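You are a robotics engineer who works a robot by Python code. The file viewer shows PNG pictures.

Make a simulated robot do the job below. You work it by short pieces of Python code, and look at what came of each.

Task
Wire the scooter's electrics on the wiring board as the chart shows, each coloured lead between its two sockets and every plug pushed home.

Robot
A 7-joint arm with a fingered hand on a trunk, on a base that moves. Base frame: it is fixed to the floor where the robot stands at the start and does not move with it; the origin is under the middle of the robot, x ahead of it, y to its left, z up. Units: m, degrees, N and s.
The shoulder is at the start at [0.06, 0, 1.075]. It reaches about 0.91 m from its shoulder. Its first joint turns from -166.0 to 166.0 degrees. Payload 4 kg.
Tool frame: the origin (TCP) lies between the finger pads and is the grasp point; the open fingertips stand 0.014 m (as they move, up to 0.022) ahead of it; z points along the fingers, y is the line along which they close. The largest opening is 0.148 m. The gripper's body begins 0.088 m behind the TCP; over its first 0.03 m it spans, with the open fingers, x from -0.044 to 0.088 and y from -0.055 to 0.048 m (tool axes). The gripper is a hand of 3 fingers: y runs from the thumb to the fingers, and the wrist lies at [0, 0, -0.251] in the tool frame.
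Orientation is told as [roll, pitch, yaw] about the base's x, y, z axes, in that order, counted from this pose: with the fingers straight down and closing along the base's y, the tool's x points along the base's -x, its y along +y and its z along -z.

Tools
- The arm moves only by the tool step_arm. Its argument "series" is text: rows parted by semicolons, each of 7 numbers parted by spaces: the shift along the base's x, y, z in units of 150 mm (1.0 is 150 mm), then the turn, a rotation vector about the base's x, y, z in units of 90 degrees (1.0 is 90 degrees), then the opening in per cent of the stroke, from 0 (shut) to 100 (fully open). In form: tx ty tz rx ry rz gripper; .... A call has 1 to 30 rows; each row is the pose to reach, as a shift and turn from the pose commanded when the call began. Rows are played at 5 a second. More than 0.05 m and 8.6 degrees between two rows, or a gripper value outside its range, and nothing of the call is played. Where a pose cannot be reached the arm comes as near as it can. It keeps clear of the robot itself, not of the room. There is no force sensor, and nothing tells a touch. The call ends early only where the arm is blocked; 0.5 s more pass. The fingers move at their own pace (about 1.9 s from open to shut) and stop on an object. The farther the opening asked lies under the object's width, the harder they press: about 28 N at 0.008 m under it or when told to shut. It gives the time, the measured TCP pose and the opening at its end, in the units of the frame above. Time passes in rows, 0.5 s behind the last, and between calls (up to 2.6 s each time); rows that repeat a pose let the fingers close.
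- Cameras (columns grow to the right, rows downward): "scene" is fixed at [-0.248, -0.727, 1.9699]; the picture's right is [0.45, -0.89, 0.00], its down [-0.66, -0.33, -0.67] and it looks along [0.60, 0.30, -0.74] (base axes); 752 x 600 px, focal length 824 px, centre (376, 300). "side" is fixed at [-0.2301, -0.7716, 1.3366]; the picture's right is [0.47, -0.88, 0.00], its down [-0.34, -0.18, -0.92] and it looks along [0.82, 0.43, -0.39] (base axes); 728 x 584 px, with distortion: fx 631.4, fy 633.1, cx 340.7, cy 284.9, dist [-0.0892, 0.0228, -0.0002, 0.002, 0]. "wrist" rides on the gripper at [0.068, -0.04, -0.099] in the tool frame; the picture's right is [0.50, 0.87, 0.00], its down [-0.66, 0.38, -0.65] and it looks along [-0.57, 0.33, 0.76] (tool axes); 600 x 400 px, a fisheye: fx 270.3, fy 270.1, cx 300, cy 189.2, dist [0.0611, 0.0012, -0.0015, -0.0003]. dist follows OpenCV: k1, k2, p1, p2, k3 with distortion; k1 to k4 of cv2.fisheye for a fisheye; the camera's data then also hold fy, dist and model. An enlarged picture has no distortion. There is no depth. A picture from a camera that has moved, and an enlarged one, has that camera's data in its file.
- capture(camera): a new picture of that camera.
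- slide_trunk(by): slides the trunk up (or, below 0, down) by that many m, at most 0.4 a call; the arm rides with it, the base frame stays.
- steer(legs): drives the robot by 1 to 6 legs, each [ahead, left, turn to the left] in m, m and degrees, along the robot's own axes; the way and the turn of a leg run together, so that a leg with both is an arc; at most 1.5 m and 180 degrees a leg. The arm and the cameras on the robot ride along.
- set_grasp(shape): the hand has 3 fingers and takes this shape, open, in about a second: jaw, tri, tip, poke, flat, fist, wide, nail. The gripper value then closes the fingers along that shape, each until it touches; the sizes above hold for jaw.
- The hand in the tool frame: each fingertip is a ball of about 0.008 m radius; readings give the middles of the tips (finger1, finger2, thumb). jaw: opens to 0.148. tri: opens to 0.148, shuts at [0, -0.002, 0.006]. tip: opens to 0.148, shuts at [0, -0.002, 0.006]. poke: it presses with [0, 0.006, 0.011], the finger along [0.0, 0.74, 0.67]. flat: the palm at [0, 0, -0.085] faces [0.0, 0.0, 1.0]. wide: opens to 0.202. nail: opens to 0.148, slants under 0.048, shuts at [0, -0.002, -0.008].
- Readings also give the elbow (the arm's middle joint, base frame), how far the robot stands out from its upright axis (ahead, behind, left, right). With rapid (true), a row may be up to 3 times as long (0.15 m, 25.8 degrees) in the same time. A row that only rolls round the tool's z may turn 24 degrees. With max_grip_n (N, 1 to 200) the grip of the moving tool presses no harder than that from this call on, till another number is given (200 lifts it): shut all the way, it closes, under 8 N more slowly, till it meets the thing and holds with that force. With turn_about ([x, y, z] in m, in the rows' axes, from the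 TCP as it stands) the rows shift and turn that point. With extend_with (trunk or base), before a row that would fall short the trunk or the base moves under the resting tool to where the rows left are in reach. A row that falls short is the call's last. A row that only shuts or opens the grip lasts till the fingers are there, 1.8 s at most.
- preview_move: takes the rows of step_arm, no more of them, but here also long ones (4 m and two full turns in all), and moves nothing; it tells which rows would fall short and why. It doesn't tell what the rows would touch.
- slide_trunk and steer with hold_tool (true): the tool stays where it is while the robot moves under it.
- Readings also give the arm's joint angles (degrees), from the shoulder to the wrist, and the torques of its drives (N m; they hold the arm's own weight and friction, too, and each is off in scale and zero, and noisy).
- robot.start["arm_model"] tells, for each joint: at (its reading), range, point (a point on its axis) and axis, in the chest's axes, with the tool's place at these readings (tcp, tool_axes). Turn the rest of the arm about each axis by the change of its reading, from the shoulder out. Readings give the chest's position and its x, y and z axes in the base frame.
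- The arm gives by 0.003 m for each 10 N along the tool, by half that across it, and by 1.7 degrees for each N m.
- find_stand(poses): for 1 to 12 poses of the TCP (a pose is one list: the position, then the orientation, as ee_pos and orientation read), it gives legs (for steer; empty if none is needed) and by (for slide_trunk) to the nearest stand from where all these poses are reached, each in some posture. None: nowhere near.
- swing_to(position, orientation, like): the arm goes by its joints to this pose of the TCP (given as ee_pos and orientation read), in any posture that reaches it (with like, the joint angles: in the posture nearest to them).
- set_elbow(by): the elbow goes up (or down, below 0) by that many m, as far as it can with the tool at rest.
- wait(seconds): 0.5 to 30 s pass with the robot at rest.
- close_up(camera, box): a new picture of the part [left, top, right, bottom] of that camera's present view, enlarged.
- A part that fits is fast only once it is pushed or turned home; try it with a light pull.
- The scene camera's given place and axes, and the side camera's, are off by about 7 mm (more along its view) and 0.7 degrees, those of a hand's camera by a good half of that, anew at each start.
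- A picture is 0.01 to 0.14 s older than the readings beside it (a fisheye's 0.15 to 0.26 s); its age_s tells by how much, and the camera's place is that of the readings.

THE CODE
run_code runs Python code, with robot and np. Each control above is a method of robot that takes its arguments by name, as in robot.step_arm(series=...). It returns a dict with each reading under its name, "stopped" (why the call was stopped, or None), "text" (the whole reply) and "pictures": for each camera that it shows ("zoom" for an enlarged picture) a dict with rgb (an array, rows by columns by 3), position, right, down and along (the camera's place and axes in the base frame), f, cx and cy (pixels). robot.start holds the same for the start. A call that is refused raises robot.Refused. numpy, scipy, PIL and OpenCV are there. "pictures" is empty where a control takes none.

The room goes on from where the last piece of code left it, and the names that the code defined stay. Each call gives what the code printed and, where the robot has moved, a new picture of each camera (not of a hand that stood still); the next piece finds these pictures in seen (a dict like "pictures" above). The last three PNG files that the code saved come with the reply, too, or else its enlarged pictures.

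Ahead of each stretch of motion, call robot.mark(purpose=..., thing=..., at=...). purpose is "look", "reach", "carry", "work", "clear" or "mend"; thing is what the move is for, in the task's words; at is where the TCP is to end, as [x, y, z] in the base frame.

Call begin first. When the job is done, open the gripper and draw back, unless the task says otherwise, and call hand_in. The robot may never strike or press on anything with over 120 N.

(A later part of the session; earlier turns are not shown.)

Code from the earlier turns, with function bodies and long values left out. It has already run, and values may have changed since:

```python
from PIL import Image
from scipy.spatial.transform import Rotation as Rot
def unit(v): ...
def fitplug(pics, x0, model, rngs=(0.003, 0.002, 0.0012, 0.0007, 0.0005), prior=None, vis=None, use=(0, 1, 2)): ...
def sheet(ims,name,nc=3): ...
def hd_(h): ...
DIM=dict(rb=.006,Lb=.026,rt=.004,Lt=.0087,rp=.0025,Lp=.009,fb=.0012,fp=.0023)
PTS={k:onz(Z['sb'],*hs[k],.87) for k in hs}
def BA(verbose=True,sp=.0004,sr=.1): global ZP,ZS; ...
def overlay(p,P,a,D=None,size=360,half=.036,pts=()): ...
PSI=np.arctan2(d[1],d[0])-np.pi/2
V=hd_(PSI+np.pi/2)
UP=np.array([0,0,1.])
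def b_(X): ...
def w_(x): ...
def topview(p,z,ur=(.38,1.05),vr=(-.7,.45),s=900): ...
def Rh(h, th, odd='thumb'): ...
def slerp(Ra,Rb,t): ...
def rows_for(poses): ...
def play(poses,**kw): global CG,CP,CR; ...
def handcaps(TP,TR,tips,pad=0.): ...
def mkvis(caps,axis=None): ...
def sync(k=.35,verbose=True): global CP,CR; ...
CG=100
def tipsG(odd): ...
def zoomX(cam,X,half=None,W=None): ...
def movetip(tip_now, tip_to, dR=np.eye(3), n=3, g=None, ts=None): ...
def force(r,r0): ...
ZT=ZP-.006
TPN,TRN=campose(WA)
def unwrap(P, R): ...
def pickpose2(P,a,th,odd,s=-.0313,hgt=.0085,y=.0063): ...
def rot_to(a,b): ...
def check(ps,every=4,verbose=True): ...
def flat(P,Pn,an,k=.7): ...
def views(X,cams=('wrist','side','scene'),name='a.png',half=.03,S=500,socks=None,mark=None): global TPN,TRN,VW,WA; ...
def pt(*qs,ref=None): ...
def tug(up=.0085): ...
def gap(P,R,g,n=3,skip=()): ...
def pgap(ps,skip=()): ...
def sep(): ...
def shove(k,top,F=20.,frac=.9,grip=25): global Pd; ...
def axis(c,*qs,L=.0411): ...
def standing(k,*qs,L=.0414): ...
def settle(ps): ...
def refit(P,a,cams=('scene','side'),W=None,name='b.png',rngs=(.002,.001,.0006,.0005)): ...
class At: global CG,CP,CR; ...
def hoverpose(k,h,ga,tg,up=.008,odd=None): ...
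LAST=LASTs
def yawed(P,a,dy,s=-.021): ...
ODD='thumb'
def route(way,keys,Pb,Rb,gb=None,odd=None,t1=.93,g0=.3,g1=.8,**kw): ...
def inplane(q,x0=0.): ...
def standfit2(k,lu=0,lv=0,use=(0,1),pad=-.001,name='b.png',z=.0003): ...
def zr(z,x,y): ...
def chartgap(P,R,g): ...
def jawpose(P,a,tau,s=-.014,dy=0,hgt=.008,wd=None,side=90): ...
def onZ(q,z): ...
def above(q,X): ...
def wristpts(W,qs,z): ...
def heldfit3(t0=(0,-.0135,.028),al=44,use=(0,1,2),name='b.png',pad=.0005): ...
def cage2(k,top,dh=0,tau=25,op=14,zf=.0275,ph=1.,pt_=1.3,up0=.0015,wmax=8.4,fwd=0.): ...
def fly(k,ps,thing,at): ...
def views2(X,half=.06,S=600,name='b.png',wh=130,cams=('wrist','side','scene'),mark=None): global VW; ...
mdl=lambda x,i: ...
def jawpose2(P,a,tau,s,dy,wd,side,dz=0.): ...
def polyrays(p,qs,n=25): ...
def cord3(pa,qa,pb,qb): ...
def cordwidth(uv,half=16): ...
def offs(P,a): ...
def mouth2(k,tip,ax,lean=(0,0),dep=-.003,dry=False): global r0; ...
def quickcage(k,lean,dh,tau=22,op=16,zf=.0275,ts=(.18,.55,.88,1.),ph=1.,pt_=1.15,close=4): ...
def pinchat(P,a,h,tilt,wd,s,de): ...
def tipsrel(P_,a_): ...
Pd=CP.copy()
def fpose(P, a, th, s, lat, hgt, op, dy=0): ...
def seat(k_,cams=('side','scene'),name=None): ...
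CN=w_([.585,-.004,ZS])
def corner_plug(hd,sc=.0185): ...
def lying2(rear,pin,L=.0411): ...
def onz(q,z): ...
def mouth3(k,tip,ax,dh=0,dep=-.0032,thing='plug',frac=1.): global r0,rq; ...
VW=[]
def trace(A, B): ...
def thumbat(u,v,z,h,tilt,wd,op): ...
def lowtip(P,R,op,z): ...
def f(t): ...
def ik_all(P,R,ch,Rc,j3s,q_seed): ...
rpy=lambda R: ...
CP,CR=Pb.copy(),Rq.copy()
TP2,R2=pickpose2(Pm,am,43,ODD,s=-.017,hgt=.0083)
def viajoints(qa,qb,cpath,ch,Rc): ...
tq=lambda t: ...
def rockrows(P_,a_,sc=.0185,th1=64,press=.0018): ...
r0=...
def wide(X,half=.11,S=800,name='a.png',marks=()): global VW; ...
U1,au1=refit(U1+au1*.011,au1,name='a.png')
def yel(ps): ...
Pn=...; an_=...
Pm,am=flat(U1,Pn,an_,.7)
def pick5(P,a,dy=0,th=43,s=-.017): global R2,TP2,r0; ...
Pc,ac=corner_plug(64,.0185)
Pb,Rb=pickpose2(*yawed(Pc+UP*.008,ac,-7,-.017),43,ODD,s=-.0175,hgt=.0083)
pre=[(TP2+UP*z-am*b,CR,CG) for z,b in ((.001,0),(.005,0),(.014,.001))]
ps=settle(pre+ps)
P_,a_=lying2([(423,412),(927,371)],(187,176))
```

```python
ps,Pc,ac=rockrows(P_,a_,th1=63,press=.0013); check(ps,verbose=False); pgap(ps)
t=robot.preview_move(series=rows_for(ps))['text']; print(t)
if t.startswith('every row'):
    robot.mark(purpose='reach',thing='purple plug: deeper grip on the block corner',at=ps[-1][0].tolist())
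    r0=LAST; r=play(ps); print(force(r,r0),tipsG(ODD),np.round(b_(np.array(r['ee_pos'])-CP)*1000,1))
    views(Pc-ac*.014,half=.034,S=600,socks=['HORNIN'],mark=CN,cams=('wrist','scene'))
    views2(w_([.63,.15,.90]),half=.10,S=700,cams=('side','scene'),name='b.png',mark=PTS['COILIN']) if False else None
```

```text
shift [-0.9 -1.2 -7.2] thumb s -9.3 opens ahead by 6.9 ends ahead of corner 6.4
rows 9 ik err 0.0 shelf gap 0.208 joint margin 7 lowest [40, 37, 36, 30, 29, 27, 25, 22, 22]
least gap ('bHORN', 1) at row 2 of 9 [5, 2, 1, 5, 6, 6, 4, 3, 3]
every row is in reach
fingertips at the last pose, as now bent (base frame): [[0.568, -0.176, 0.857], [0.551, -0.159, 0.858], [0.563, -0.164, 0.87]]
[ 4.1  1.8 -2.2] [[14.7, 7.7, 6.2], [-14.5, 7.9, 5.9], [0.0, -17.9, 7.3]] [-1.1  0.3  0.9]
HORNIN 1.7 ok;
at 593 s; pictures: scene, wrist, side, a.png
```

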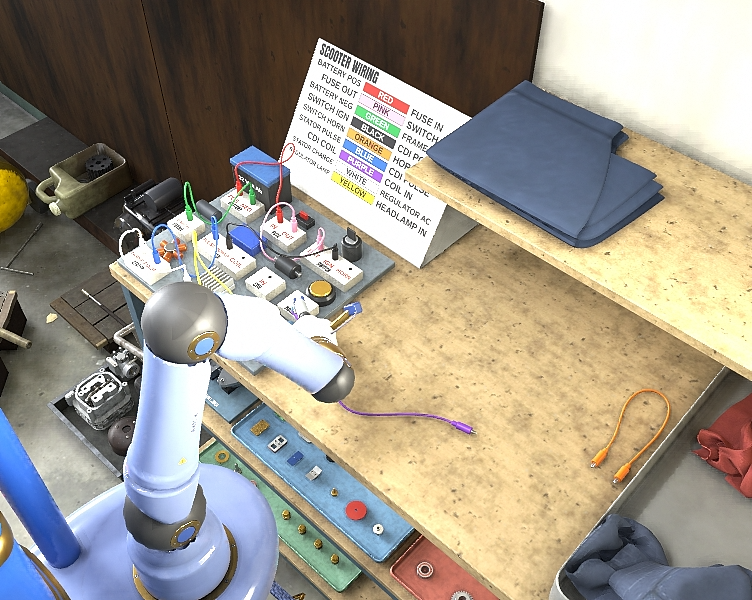

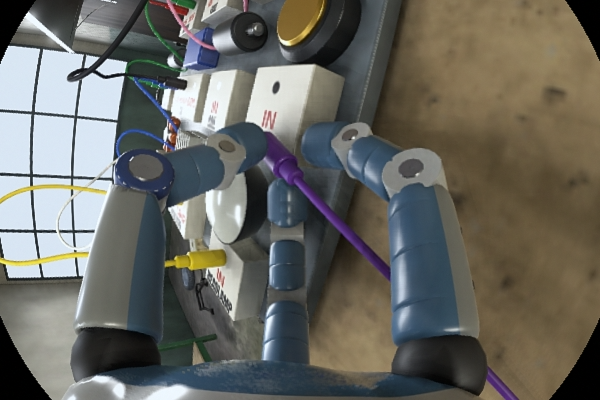

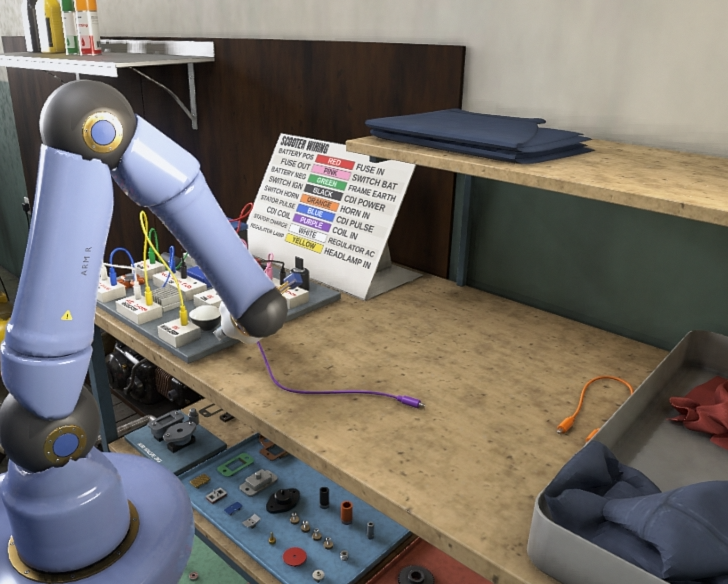

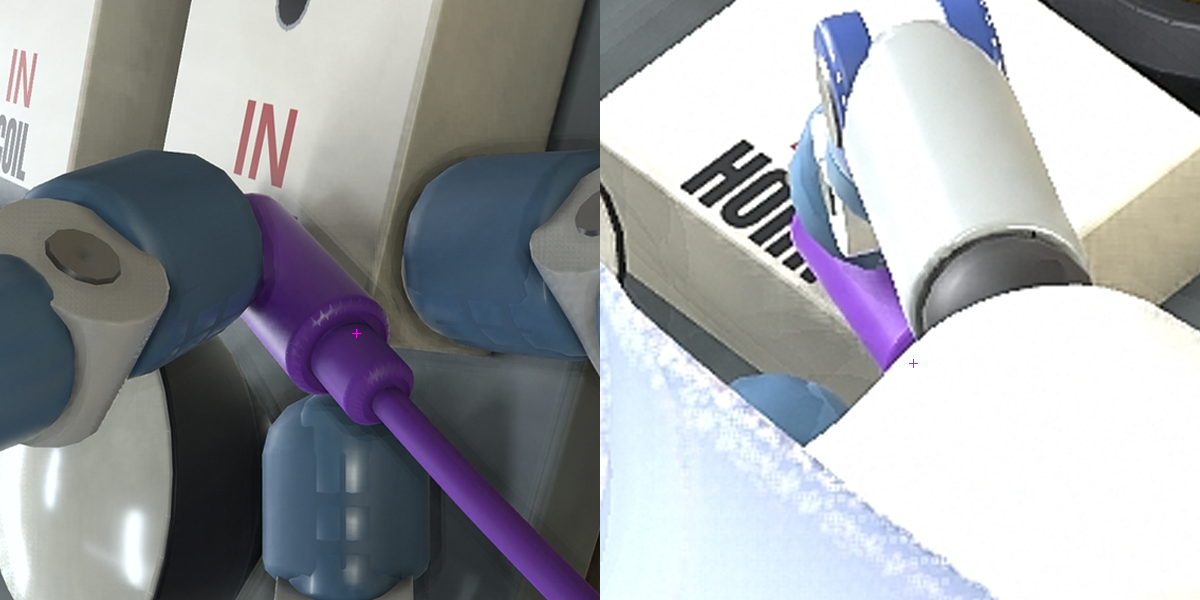

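```python
def cornerfit(q,hds=(62,68,74,80)):
    e=onz(q,ZS+.006); pics=[VW[0][0]]; vis=mkvis(handcaps(TPN,TRN,LAST['fingertips'],.0005)); res=[]
    for hd in hds:
        a0=hd_(np.radians(hd)+PSI); P0=e+a0*.0347
        try: x,m,n,E=fitplug(pics,np.r_[P0[:2],np.radians(hd)+PSI],lambda x,i:(np.r_[x[:2],ZS+.006],hd_(x[2]),DIM),rngs=(.001,.0007,.0005),vis=vis)
        except Exception as ex: continue
        res.append((m/n,x)); print(hd,np.round(b_(np.r_[x[:2],ZS]-CN)*1000,1),round(np.degrees(x[2]-PSI),1),round(m,2),n)
    x=min(res,key=lambda r:r[0])[1]; P,a=np.r_[x[:2],ZS+.006],hd_(x[2]); tipsrel(P,a)
    print([np.round(b_(TPN+TRN@np.array(t)-CN)*1000,1).tolist() for t in LAST['fingertips']])
    Image.fromarray(overlay(pics[0],P,a,size=600,half=.03)).save('b.png'); return P,a
P_,a_=cornerfit((383,398))
```

```text
62 [12.5 16.5  0. ] 62.1 0.07 15
68 [ 9.1 18.2  0. ] 68.7 0.2 25
74 [ 6.8 18.5  0. ] 72.7 0.03 33
80 [ 4.1 18.9  0. ] 77.5 0.09 15
tips along/off [(28.5, 16.4), (22.5, 17.9), (12.9, 12.9)]
axis at tips [-0.  -2.7  5.7] -21.1
[[11.1, -12.7, -3.5], [-14.4, 1.6, -3.6], [4.6, 5.6, 18.8]]
at 593 s; pictures: b.png
```

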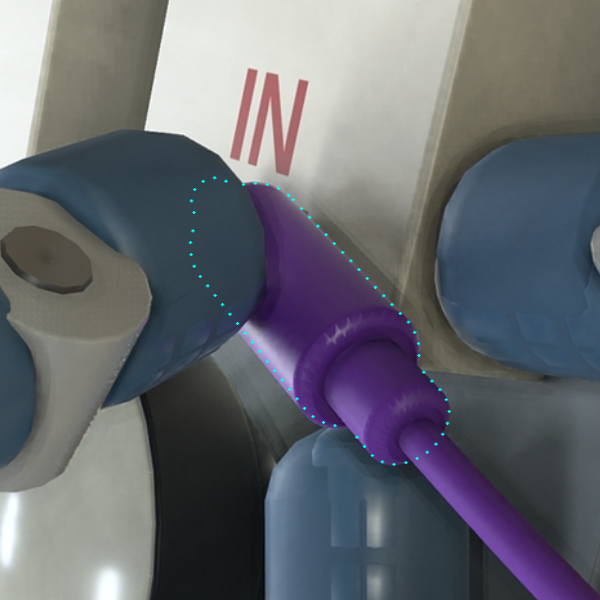

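```python
def cornerclose(a_,hd,th,back):
    to=np.array([0,-.0167,.0057]); T0=CP+CR@to; R1=Rh(hd,th); Ra=CR.copy(); n=int(np.ceil(np.degrees(Rot.from_matrix(R1@Ra.T).magnitude())/6))
    ps=[(T0-a_*back*t-slerp(Ra,R1,t)@to,slerp(Ra,R1,t),12) for t in np.linspace(0,1,n+1)[1:]]
    ps+=[(ps[-1][0]+UP*.0006,R1,4),(ps[-1][0]+UP*.0012,R1,4)]; check(ps,verbose=False); print(gap(*ps[n-1],n=3),gap(ps[n-1][0],R1,6,n=2))
    r=play(ps,max_grip_n=4); print(tipsG(ODD),np.round(b_(np.array(r['ee_pos'])-CP)*1000,1))
    views(Pc-ac*.016,half=.034,S=500,mark=CN,cams=('wrist',),name='b.png')
cornerclose(a_,70,66,.002)
k='COILIN'; H=PTS[k]; wide(w_([.64,.15,.89]),half=.10,marks=[H,PTS['CCOIL']])
```

```text
rows 4 ik err 0.0 shelf gap 0.239 joint margin 10 lowest [21, 21, 23, 24]
[('bHORN', 3), ('board', 4), ('lamp', 17)] [('bHORN', 0), ('board', 5)]
[[9.9, 5.5, 4.5], [-10.9, 6.3, 5.2], [0.1, -15.1, 6.0]] [-0.7 -0.1  0.6]
at 595 s; pictures: scene, wrist, side, b.png, a.png
```

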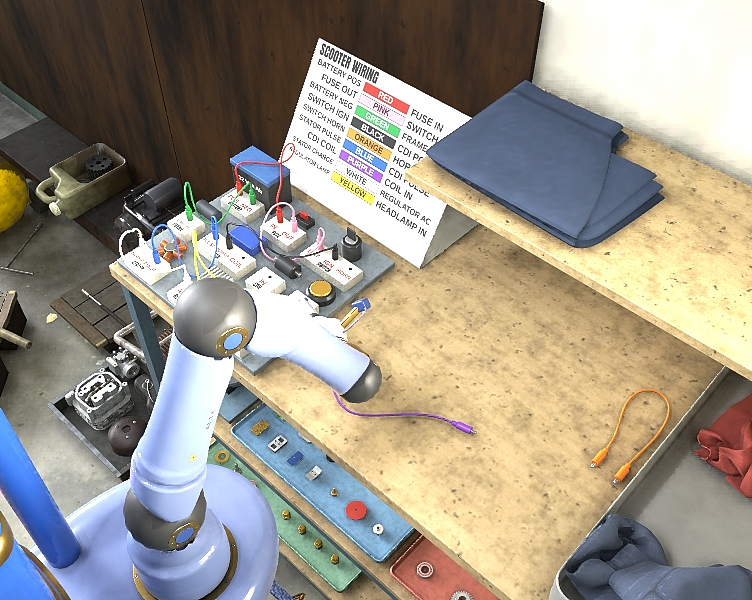

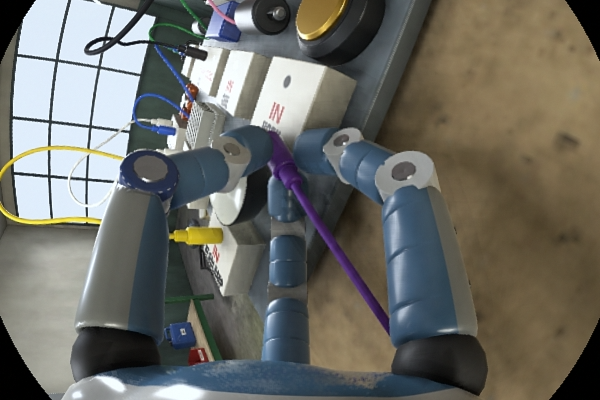

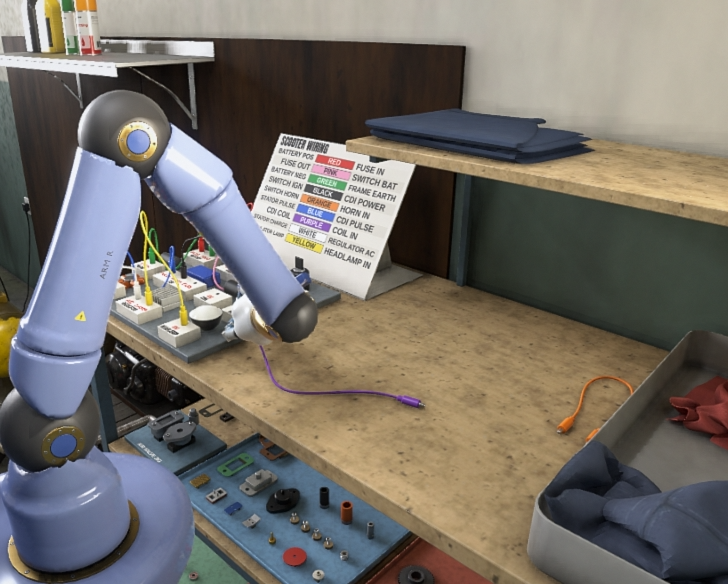

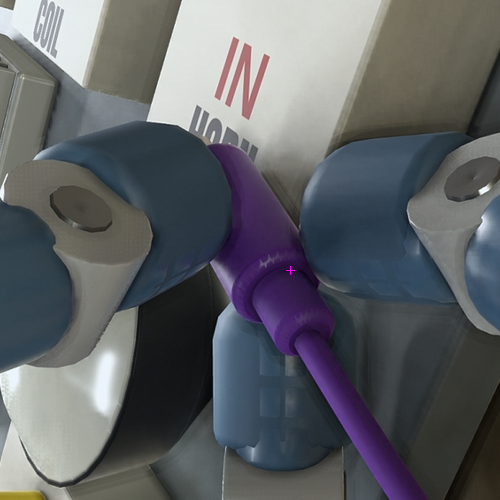

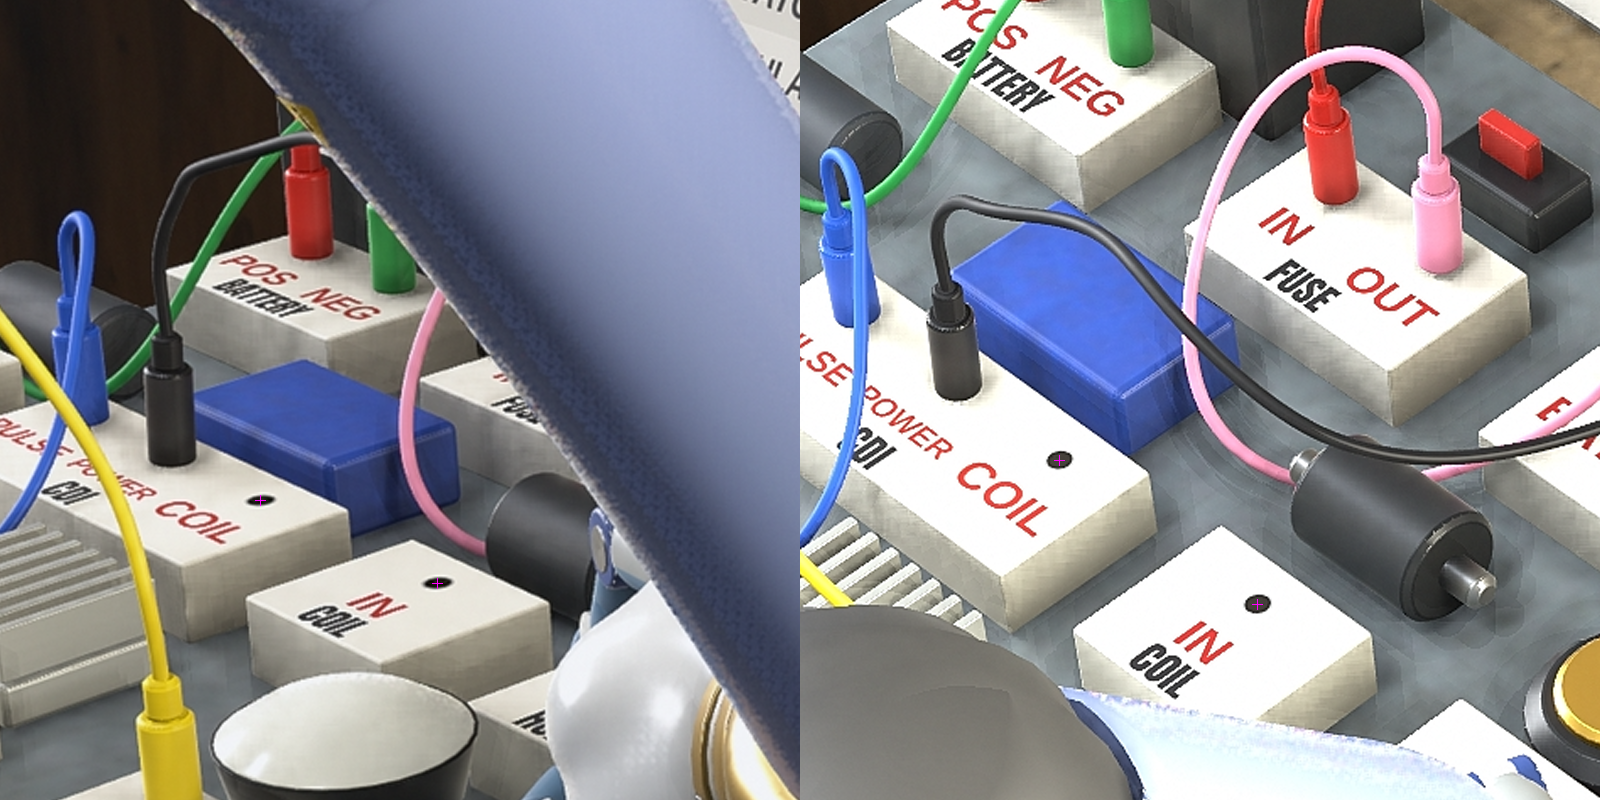

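```python
tg=np.array([-.001,-.008,.0345])
Pb,Rb=hoverpose(k,100,11,tg,up=.009); print(gap(Pb-UP*.017,Rb,8,n=3))
pre=[(CP+UP*z,CR,4) for z in (.003,.011)]
with At(*pre[-1]): ps=route([b_(CP+UP*.03),(.603,.035,.925),(.616,.09,.922),b_(Pb+UP*.008)],[(.25,74,50,250),(.55,88,20,240),(.8,98,7,125)],Pb,Rb,r0=1.2)
ps=settle(pre+ps); check(ps); pgap(ps); print([int(1000*((p[0]+p[1]@tg)[2]-ZS)) for p in ps]); print(yel(ps))
robot.mark(purpose='carry',thing='purple plug to COIL IN',at=Pb.tolist())
r=play(ps); print(tipsG(ODD))
W=sync(); views(H+UP*.024,half=.034,S=600,socks=[k,'HORNIN'],mark=H)
```

```text
[('bCOIL', 11), ('coil', 17), ('board', 33)]
   3 [  3   6  -4 127  70  59  54] [ 0.585 -0.011  0.906] 0.193
   7 [-11   6   3 108  25  51  96] [0.603 0.035 0.925] 0.144
   11 [-28  23   7  81  -9  75 119] [0.615 0.084 0.923] 0.196
   15 [-32  32   7  70 -13  83 121] [0.622 0.111 0.902] 0.23
rows 16 ik err 0.0002 shelf gap 0.144 joint margin 14 lowest [27, 35, 47, 68, 78, 82, 85, 87, 88, 89, 89, 87, 82, 71, 65, 65]
least gap ('bHORN', 0) at row 0 of 16 [0, 4, 14, 33, 38, 40, 42, 43, 45, 47, 49, 51, 45, 35, 29, 28]
[2, 10, 19, 35, 41, 41, 41, 39, 38, 36, 34, 30, 25, 15, 9, 9]
[129, 127, 124, 117, 107, 101, 96, 90, 84, 78, 72, 63, 64, 67, 67, 67]
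[[9.9, 5.5, 4.5], [-9.6, 6.7, 5.0], [0.0, -13.7, 6.1]]
err mm [-0.1  0.   1.3] deg [ 0.07  0.19 -0.09]
COILIN -; HORNIN 6.5 NO;
at 598 s; pictures: scene, wrist, side, a.png
```

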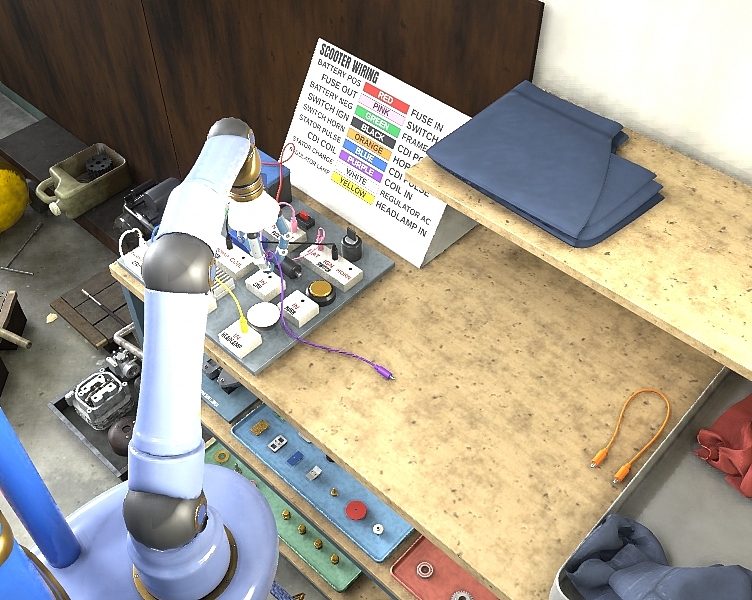

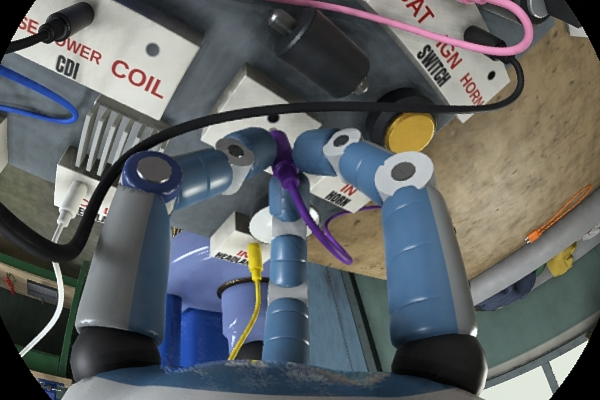

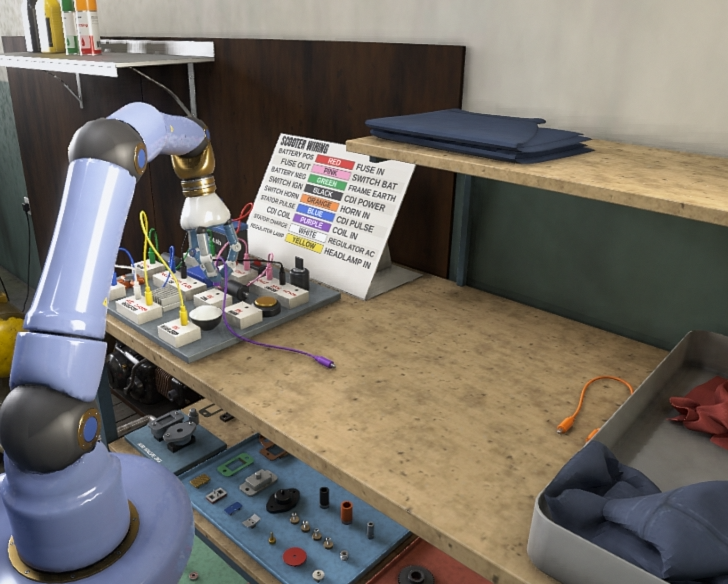

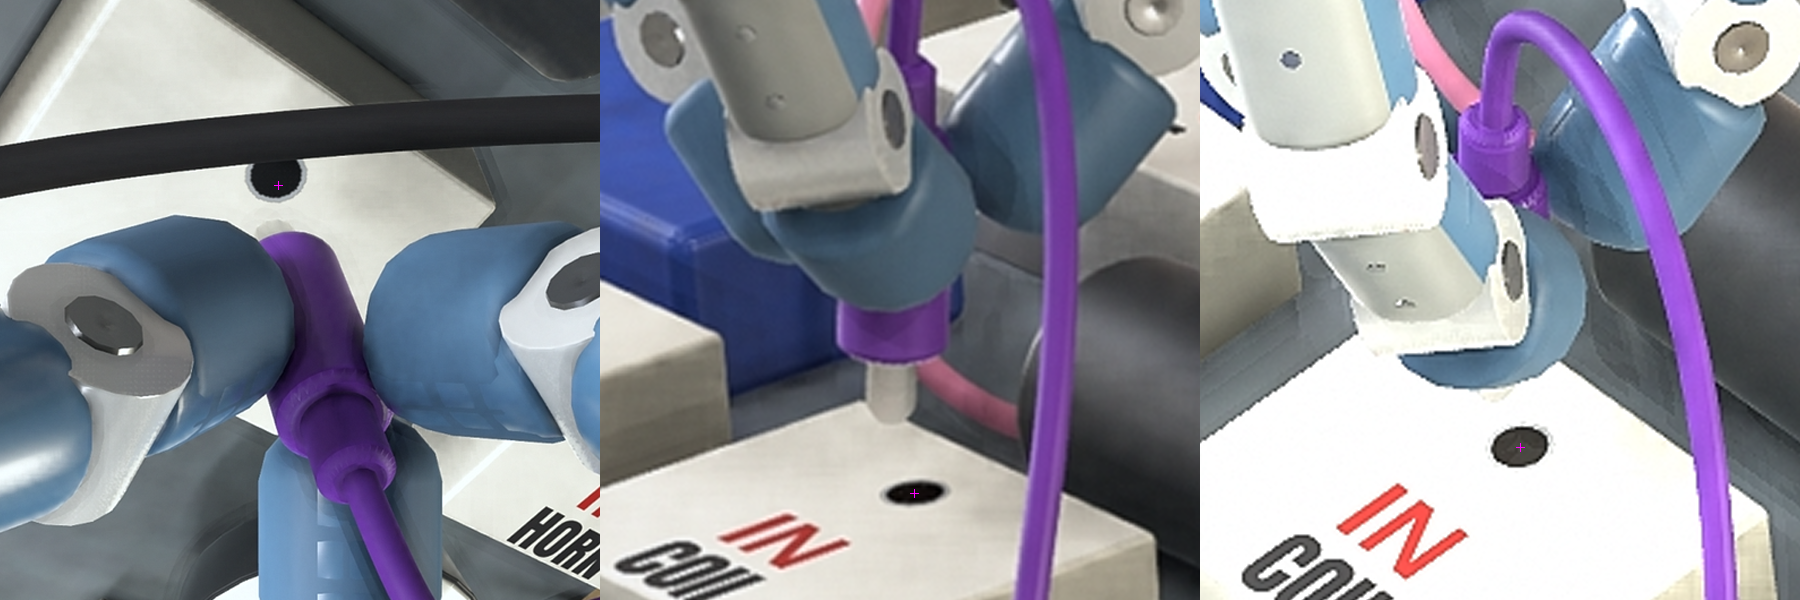

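```python
c=pt((277,250),(890,401),(1496,381),ref=H)
tip,ax,top=axis(c,(361,484),(904,68),(1494,122))
P_,a_=tip-ax*.009,ax; tipsrel(P_,a_)
sheet([overlay(v[0],P_,a_,size=600,half=.034) for v in VW],'b.png',3)
P,R,g=movetip(tip,H-UP*.009,rot_to(ax,-UP),ts=[1])[0]; print(gap(P,R,7,n=4),gap(P,R,14,n=3))
```

```text
point [-2.   0.4 12.1] miss [0.  0.2 0.1]
lean [ 4.2 -3.9] res 0.6 tip [-2.1  0.5  9.5]
tip in hand [-3.5 -8.6 35.4] alpha 15.4 beta -3.3 len 43.6
tips along/off [(25.2, 12.6), (24.0, 10.4), (18.0, 12.9)]
axis at tips [-1.7 -0.4  5.7] -21.9
[('bCOIL', 9), ('coil', 18), ('bCDI', 30), ('board', 31)] [('bCOIL', 8), ('coil', 15), ('bCDI', 26)]
at 598 s; pictures: b.png
```

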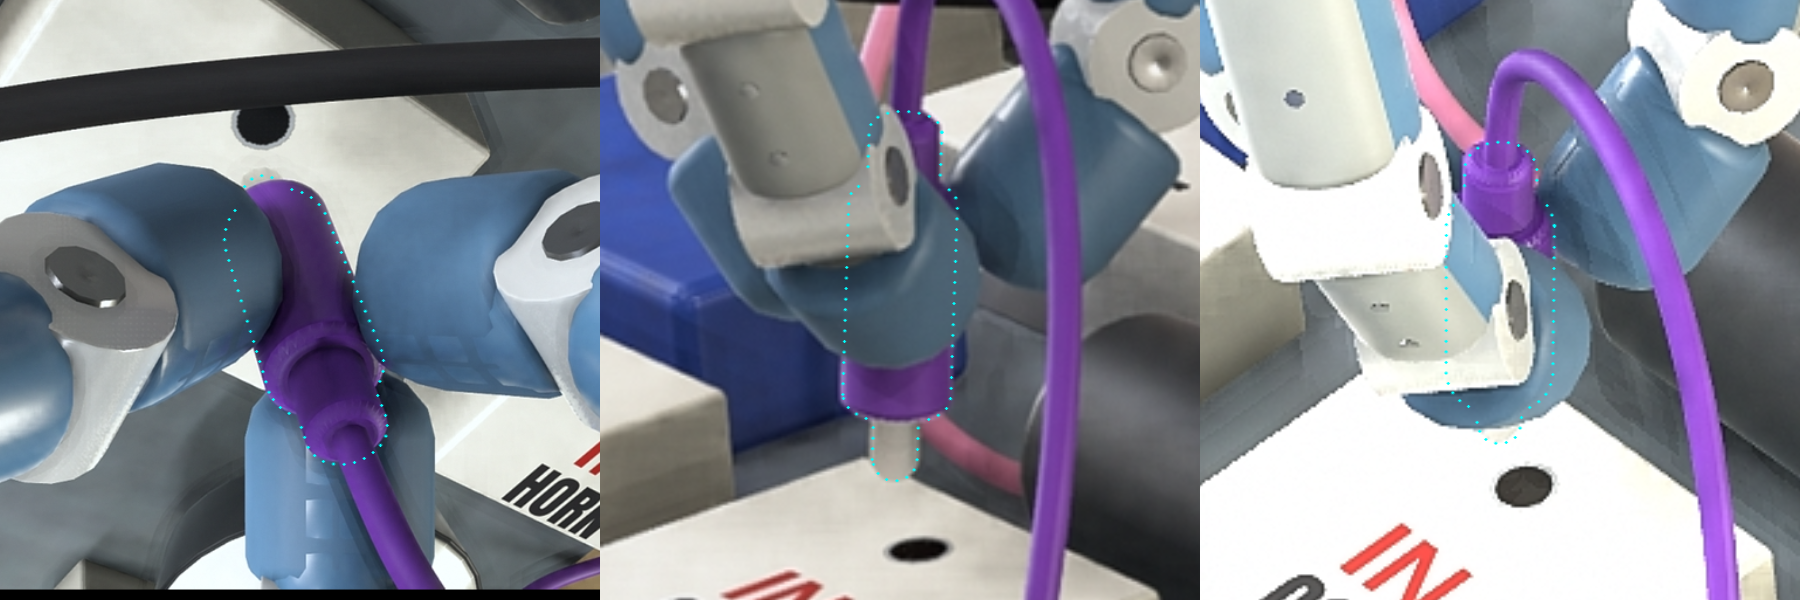

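```python
mouth3(k,tip,ax,0,thing='purple plug into COIL IN',frac=.7)
robot.mark(purpose='work',thing='push the purple plug home in COIL IN',at=(CP-UP*.007).tolist())
r=play([(CP.copy(),CR,0)],max_grip_n=25); print(tipsG(ODD),np.round(b_(np.array(r['ee_pos'])-CP)*1000,1))
views(H+UP*.02,half=.034,S=600,mark=H,name='a.png')
```

```text
rows 4 ik err 0.0 shelf gap 0.237 joint margin 33 lowest [62, 59, 57, 52]
F [-0.3  0.1  3.1] tips [[9.9, 5.5, 4.5], [-8.6, 7.1, 4.8], [-0.1, -14.4, 4.3]] lag [-1.1 -0.2  0.2]
[[8.4, 4.7, 4.1], [-7.7, 5.8, 4.1], [-0.1, -11.8, 5.1]] [-1.   0.   0.8]
at 600 s; pictures: scene, wrist, side, a.png
```

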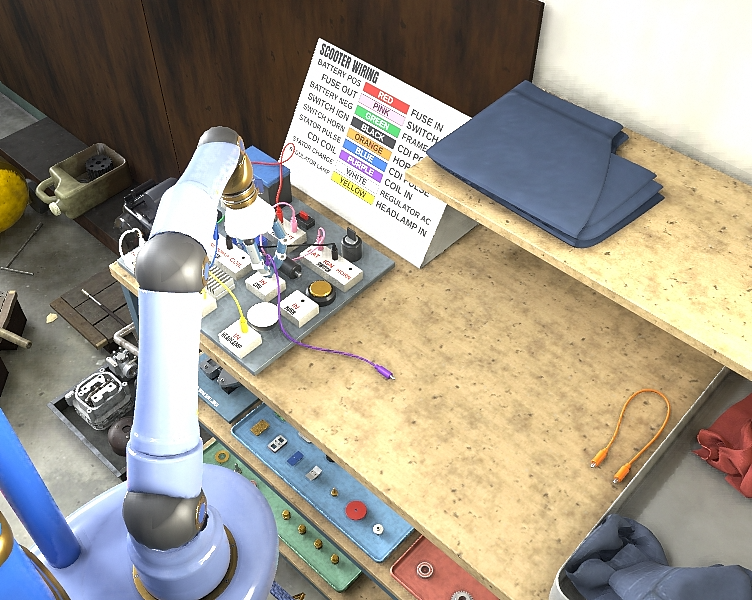

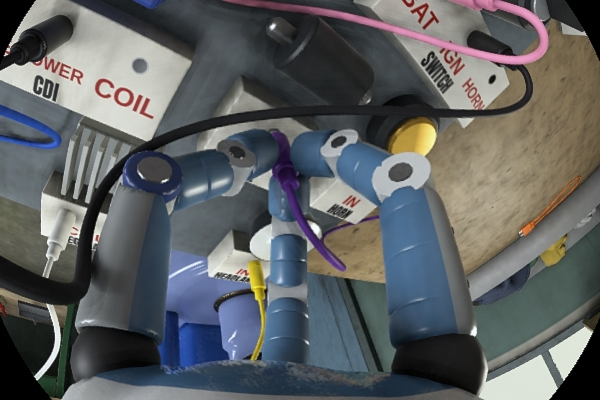

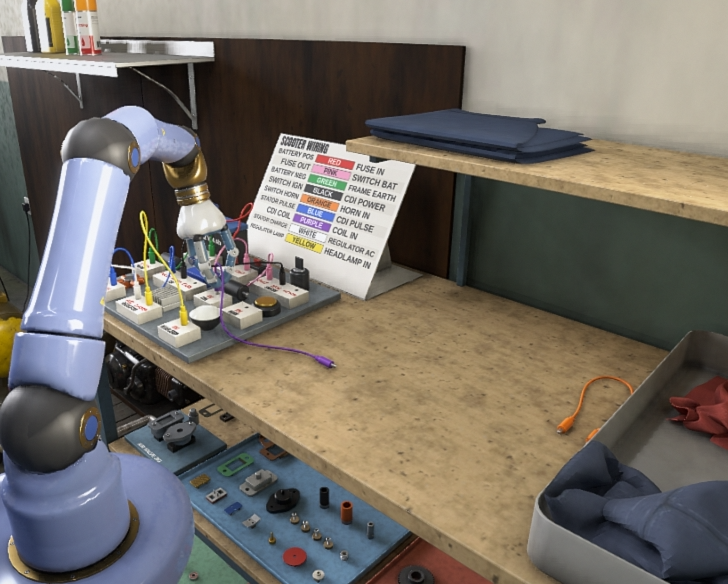

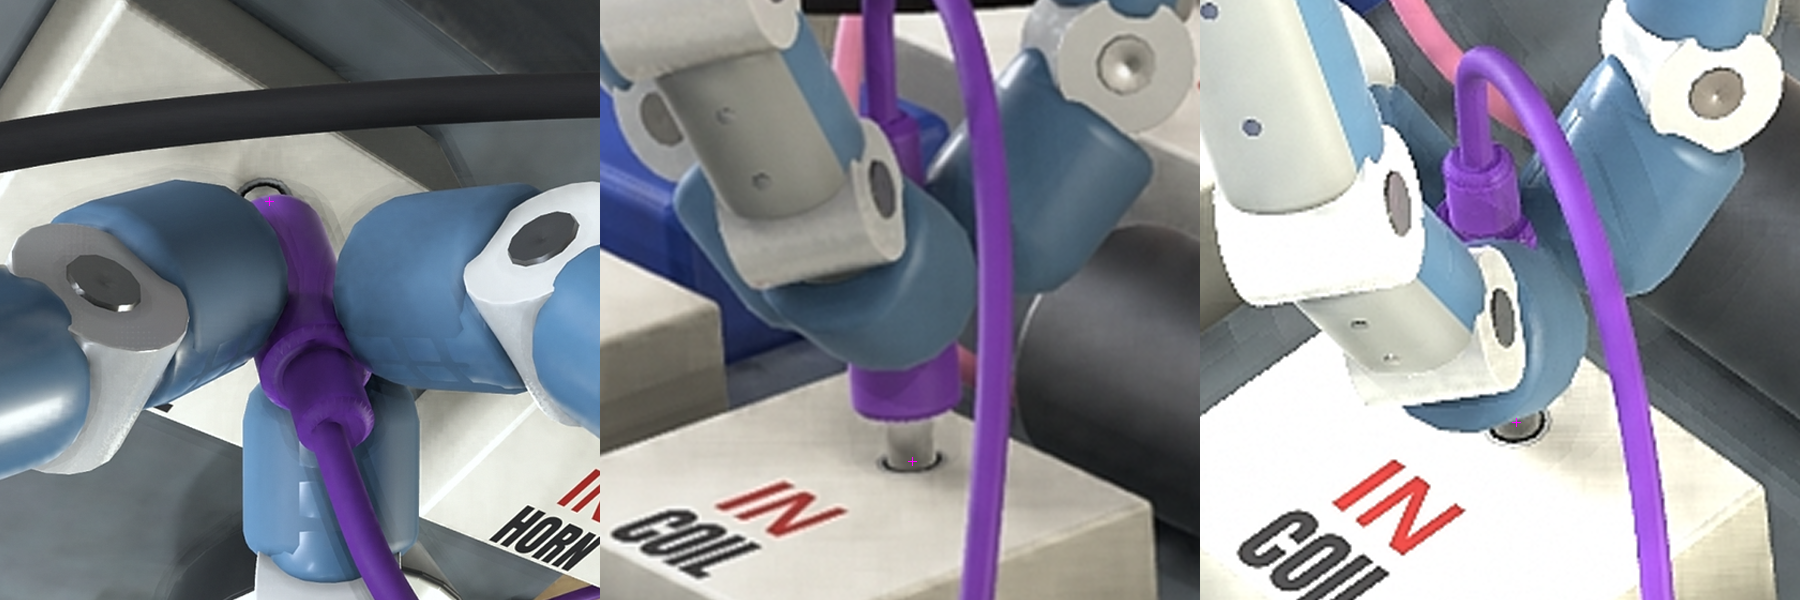

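```python
top=standing(k,(884,121),(1477,165))
r=shove(k,top,F=25,frac=.7)
lag=(np.array(r['ee_pos'])-CP)[2]; print(lag)
```

```text
top [-0.   0.6 41.5] lean [-0.1  0.8] res 0.2
lean [-0.1  0.8] depth 2.2
[('bCOIL', 7), ('coil', 16), ('board', 29)]
push F [-1.5  1.7 20.2] gone down 22.3 lag [-1.4 -0.5  7.8] tips [[7.6, 5.7, 3.1], [-8.7, 7.1, 4.1], [0.4, -10.9, 3.5]]
0.00779177906689299
at 601 s; pictures: scene, wrist, side, b.png
```

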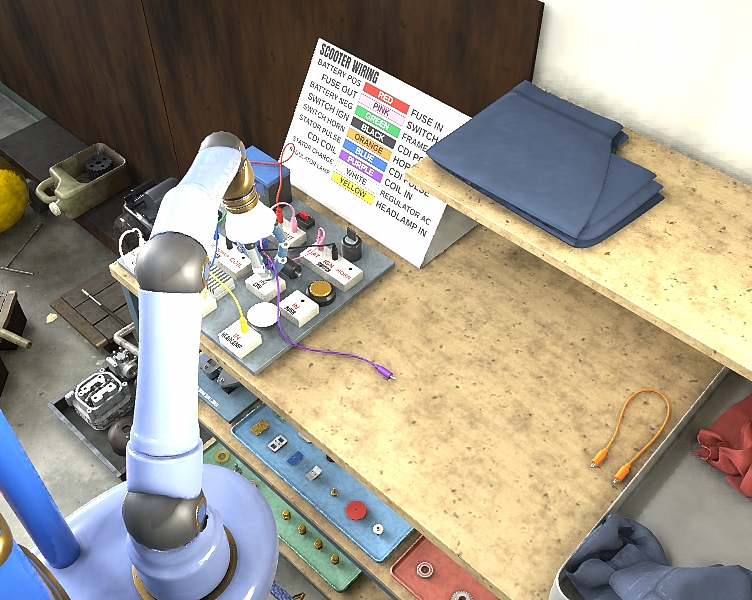

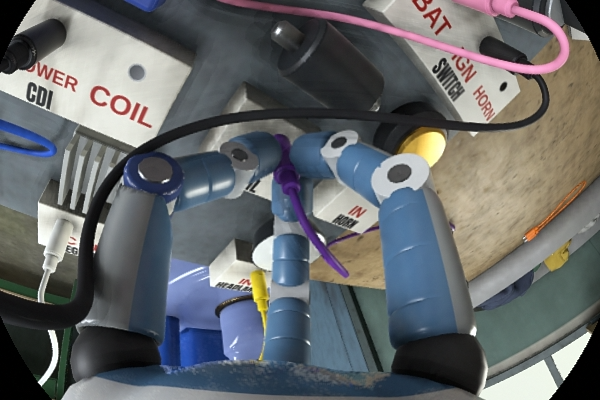

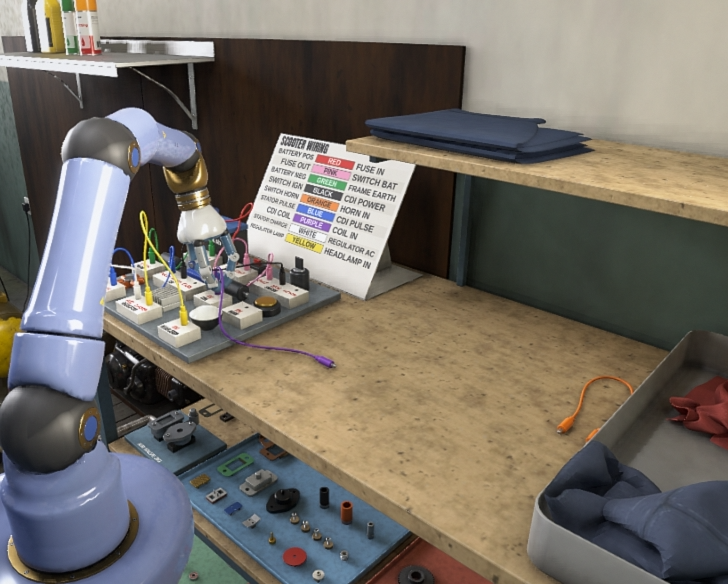

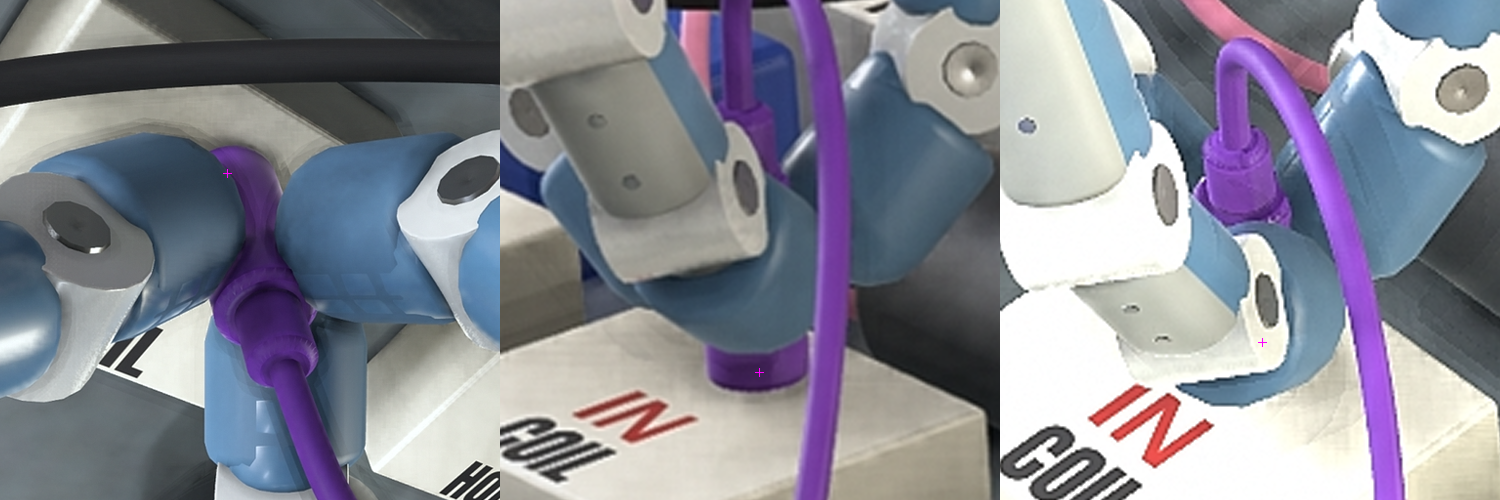

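```python
robot.mark(purpose='work',thing='light pull on the purple plug in COIL IN',at=(Pd+UP*.01).tolist())
tug(lag+.0022)
views(H+UP*.016,half=.03,mark=H,name='b.png')
pz=zoomX('scene',w_([.59,-.10,ZT]),half=110); Image.fromarray(topview(pz,ZP,(.46,.74),(-.28,.08),2500)).save('c.png')
```

```text
pull F [-2.4  1.2 -1.6] rose 1.5 lag [-1.7  0.3 -0.7]
at 602 s; pictures: scene, wrist, side, b.png, c.png
```

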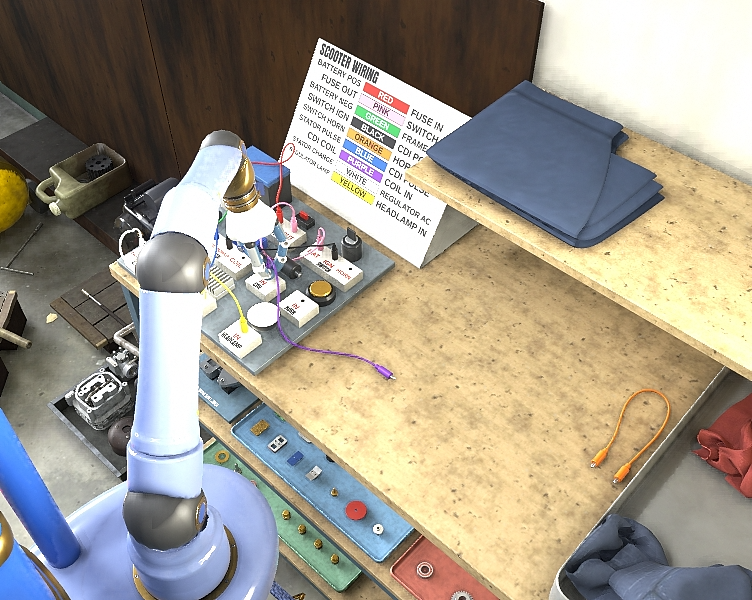

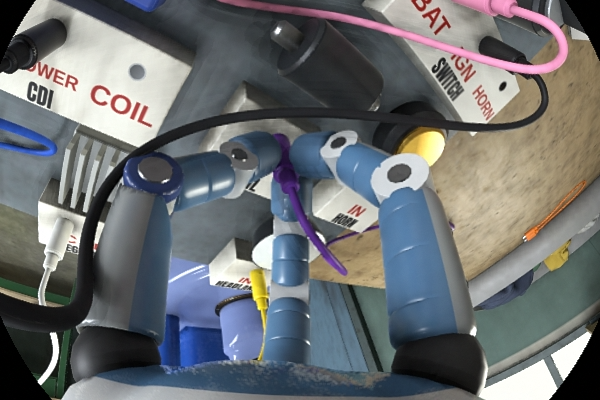

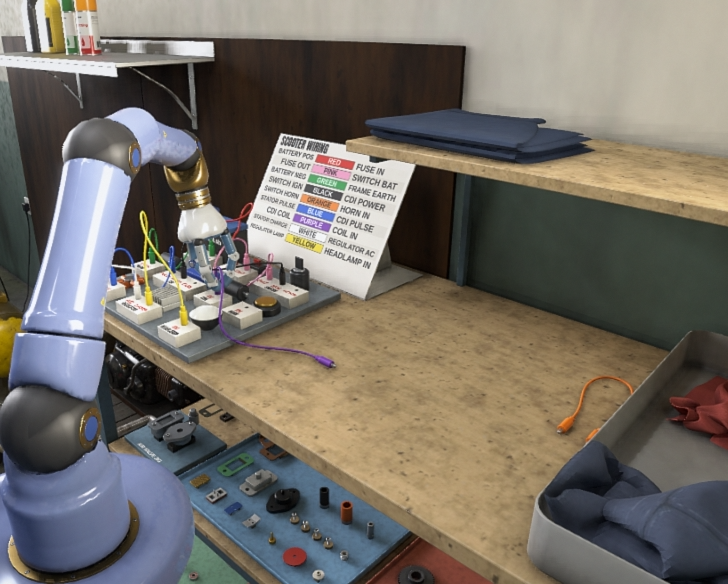

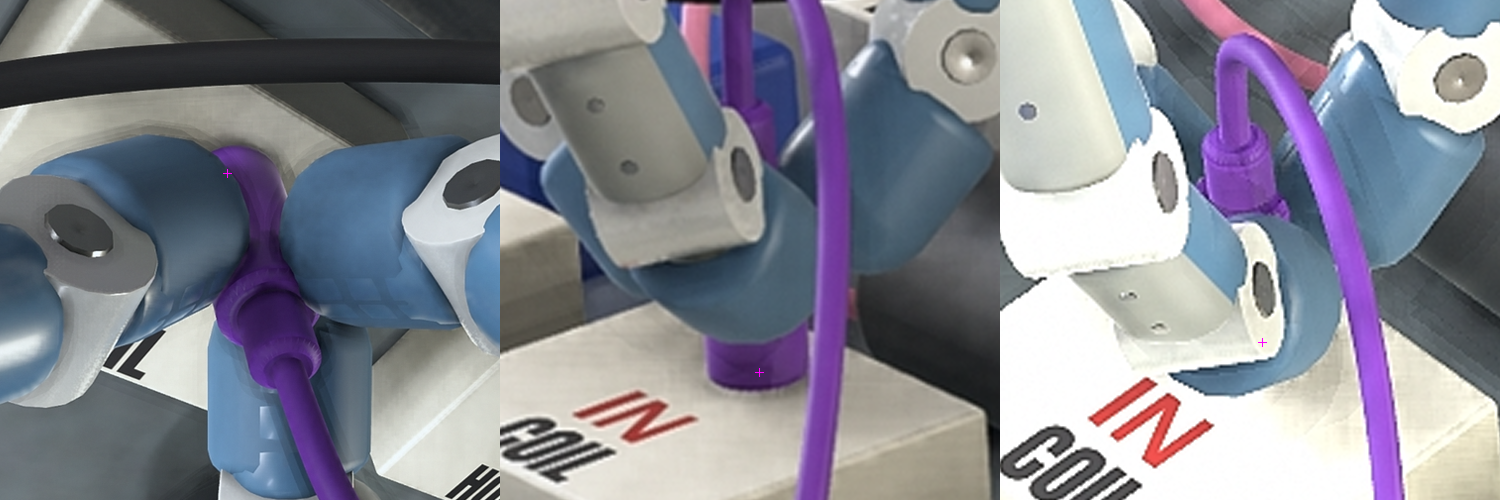

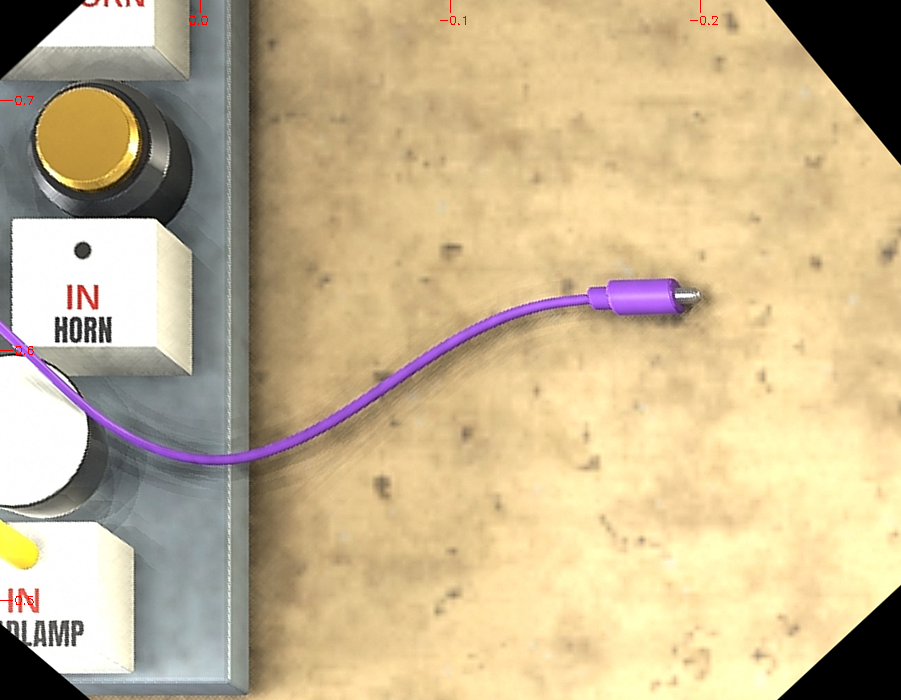

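```python
U2,au2=refit(w_([.622,-.190,ZP]),hd_(np.radians(-89)+PSI),name='a.png'); U2[2]=ZP; au2=unit(au2*[1,1,0])
Pq,Rq=pickpose2(U2,au2,43,ODD,s=-.017); Pb=Pq+UP*.014; print(unwrap(CP,CR)[1],unwrap(Pb,Rq)[1],gap(Pq,Rq,13))
P0=CP-UP*.0006
pre=[(P0,CR,8),(P0+UP*.004,CR,12),(P0+UP*.016,CR,14),(P0+UP*.040,CR,14)]
with At(*pre[-1]): ps=route([b_(P0+UP*.066-V*.006),(.628,.03,.962),(.626,-.09,.935),b_(Pb+UP*.025+V*.006)],[(.13,103,14,100),(.4,160,18,110),(.72,245,36,95)],Pb,Rq,gb=13,r0=.9)
ps=settle(pre+ps); check(ps,every=3); pgap(ps); print(yel(ps))
print(robot.preview_move(series=rows_for(ps[:30]))['text'])
```

```text
front(b) [ 0.6218 -0.1914  0.8254] hd -87.6 pitch -0.6 0.12 226
-260.27845392243944 -87.6270149349809 [('bHORN', 59), ('board', 65), ('horn', 69)]
   2 [-35  32   5  72 -16  81 123] [0.623 0.112 0.898] 0.241
   5 [-32  29   5  65 -15  92 111] [0.625 0.079 0.961] 0.197
   8 [-26  24   8  73 -18  88  86] [0.628 0.036 0.962] 0.165
   11 [-21  21  11  79 -21  85  61] [0.629 0.003 0.96 ] 0.146
   14 [-17  19  13  83 -24  83  37] [ 0.629 -0.029  0.955] 0.131
   17 [-15  20  15  85 -29  84  15] [ 0.628 -0.056  0.948] 0.124
   20 [-12  21  17  88 -34  86  -7] [ 0.626 -0.083  0.938] 0.121
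   23 [-10  22  18  92 -40  86 -28] [ 0.624 -0.115  0.923] 0.12
   26 [ -7  24  19  98 -46  83 -47] [ 0.622 -0.155  0.894] 0.125
   29 [ -6  26  18 102 -49  78 -47] [ 0.621 -0.175  0.851] 0.137
   30 [ -6  27  18 102 -49  78 -47] [ 0.621 -0.175  0.85 ] 0.138
rows 31 ik err 0.0001 shelf gap 0.12 joint margin 23 lowest [44, 47, 59, 83, 106, 121, 123, 123, 123, 122, 122, 121, 120, 119, 116, 113, 109, 106, 102, 99, 95, 90, 85, 80, 73, 65, 54, 36, 17, 11, 10]
least gap ('bCOIL', 8) at row 0 of 31 [8, 11, 23, 47, 70, 85, 87, 86, 85, 84, 84, 85, 84, 83, 81, 79, 78, 75, 73, 72, 72, 74, 75, 78, 83, 91, 98, 86, 73, 69, 69]
[63, 63, 62, 62, 70, 81, 86, 90, 92, 89, 90, 94, 90, 86, 85, 87, 91, 91, 94, 101, 110, 121, 123, 121, 120, 119, 119, 124, 123, 120, 120]
every row is in reach
fingertips at the last pose, as now bent (base frame): [[0.542, -0.336, 0.845], [0.557, -0.339, 0.844], [0.546, -0.35, 0.856]]
at 602 s; pictures: scene, wrist, side, a.png
```

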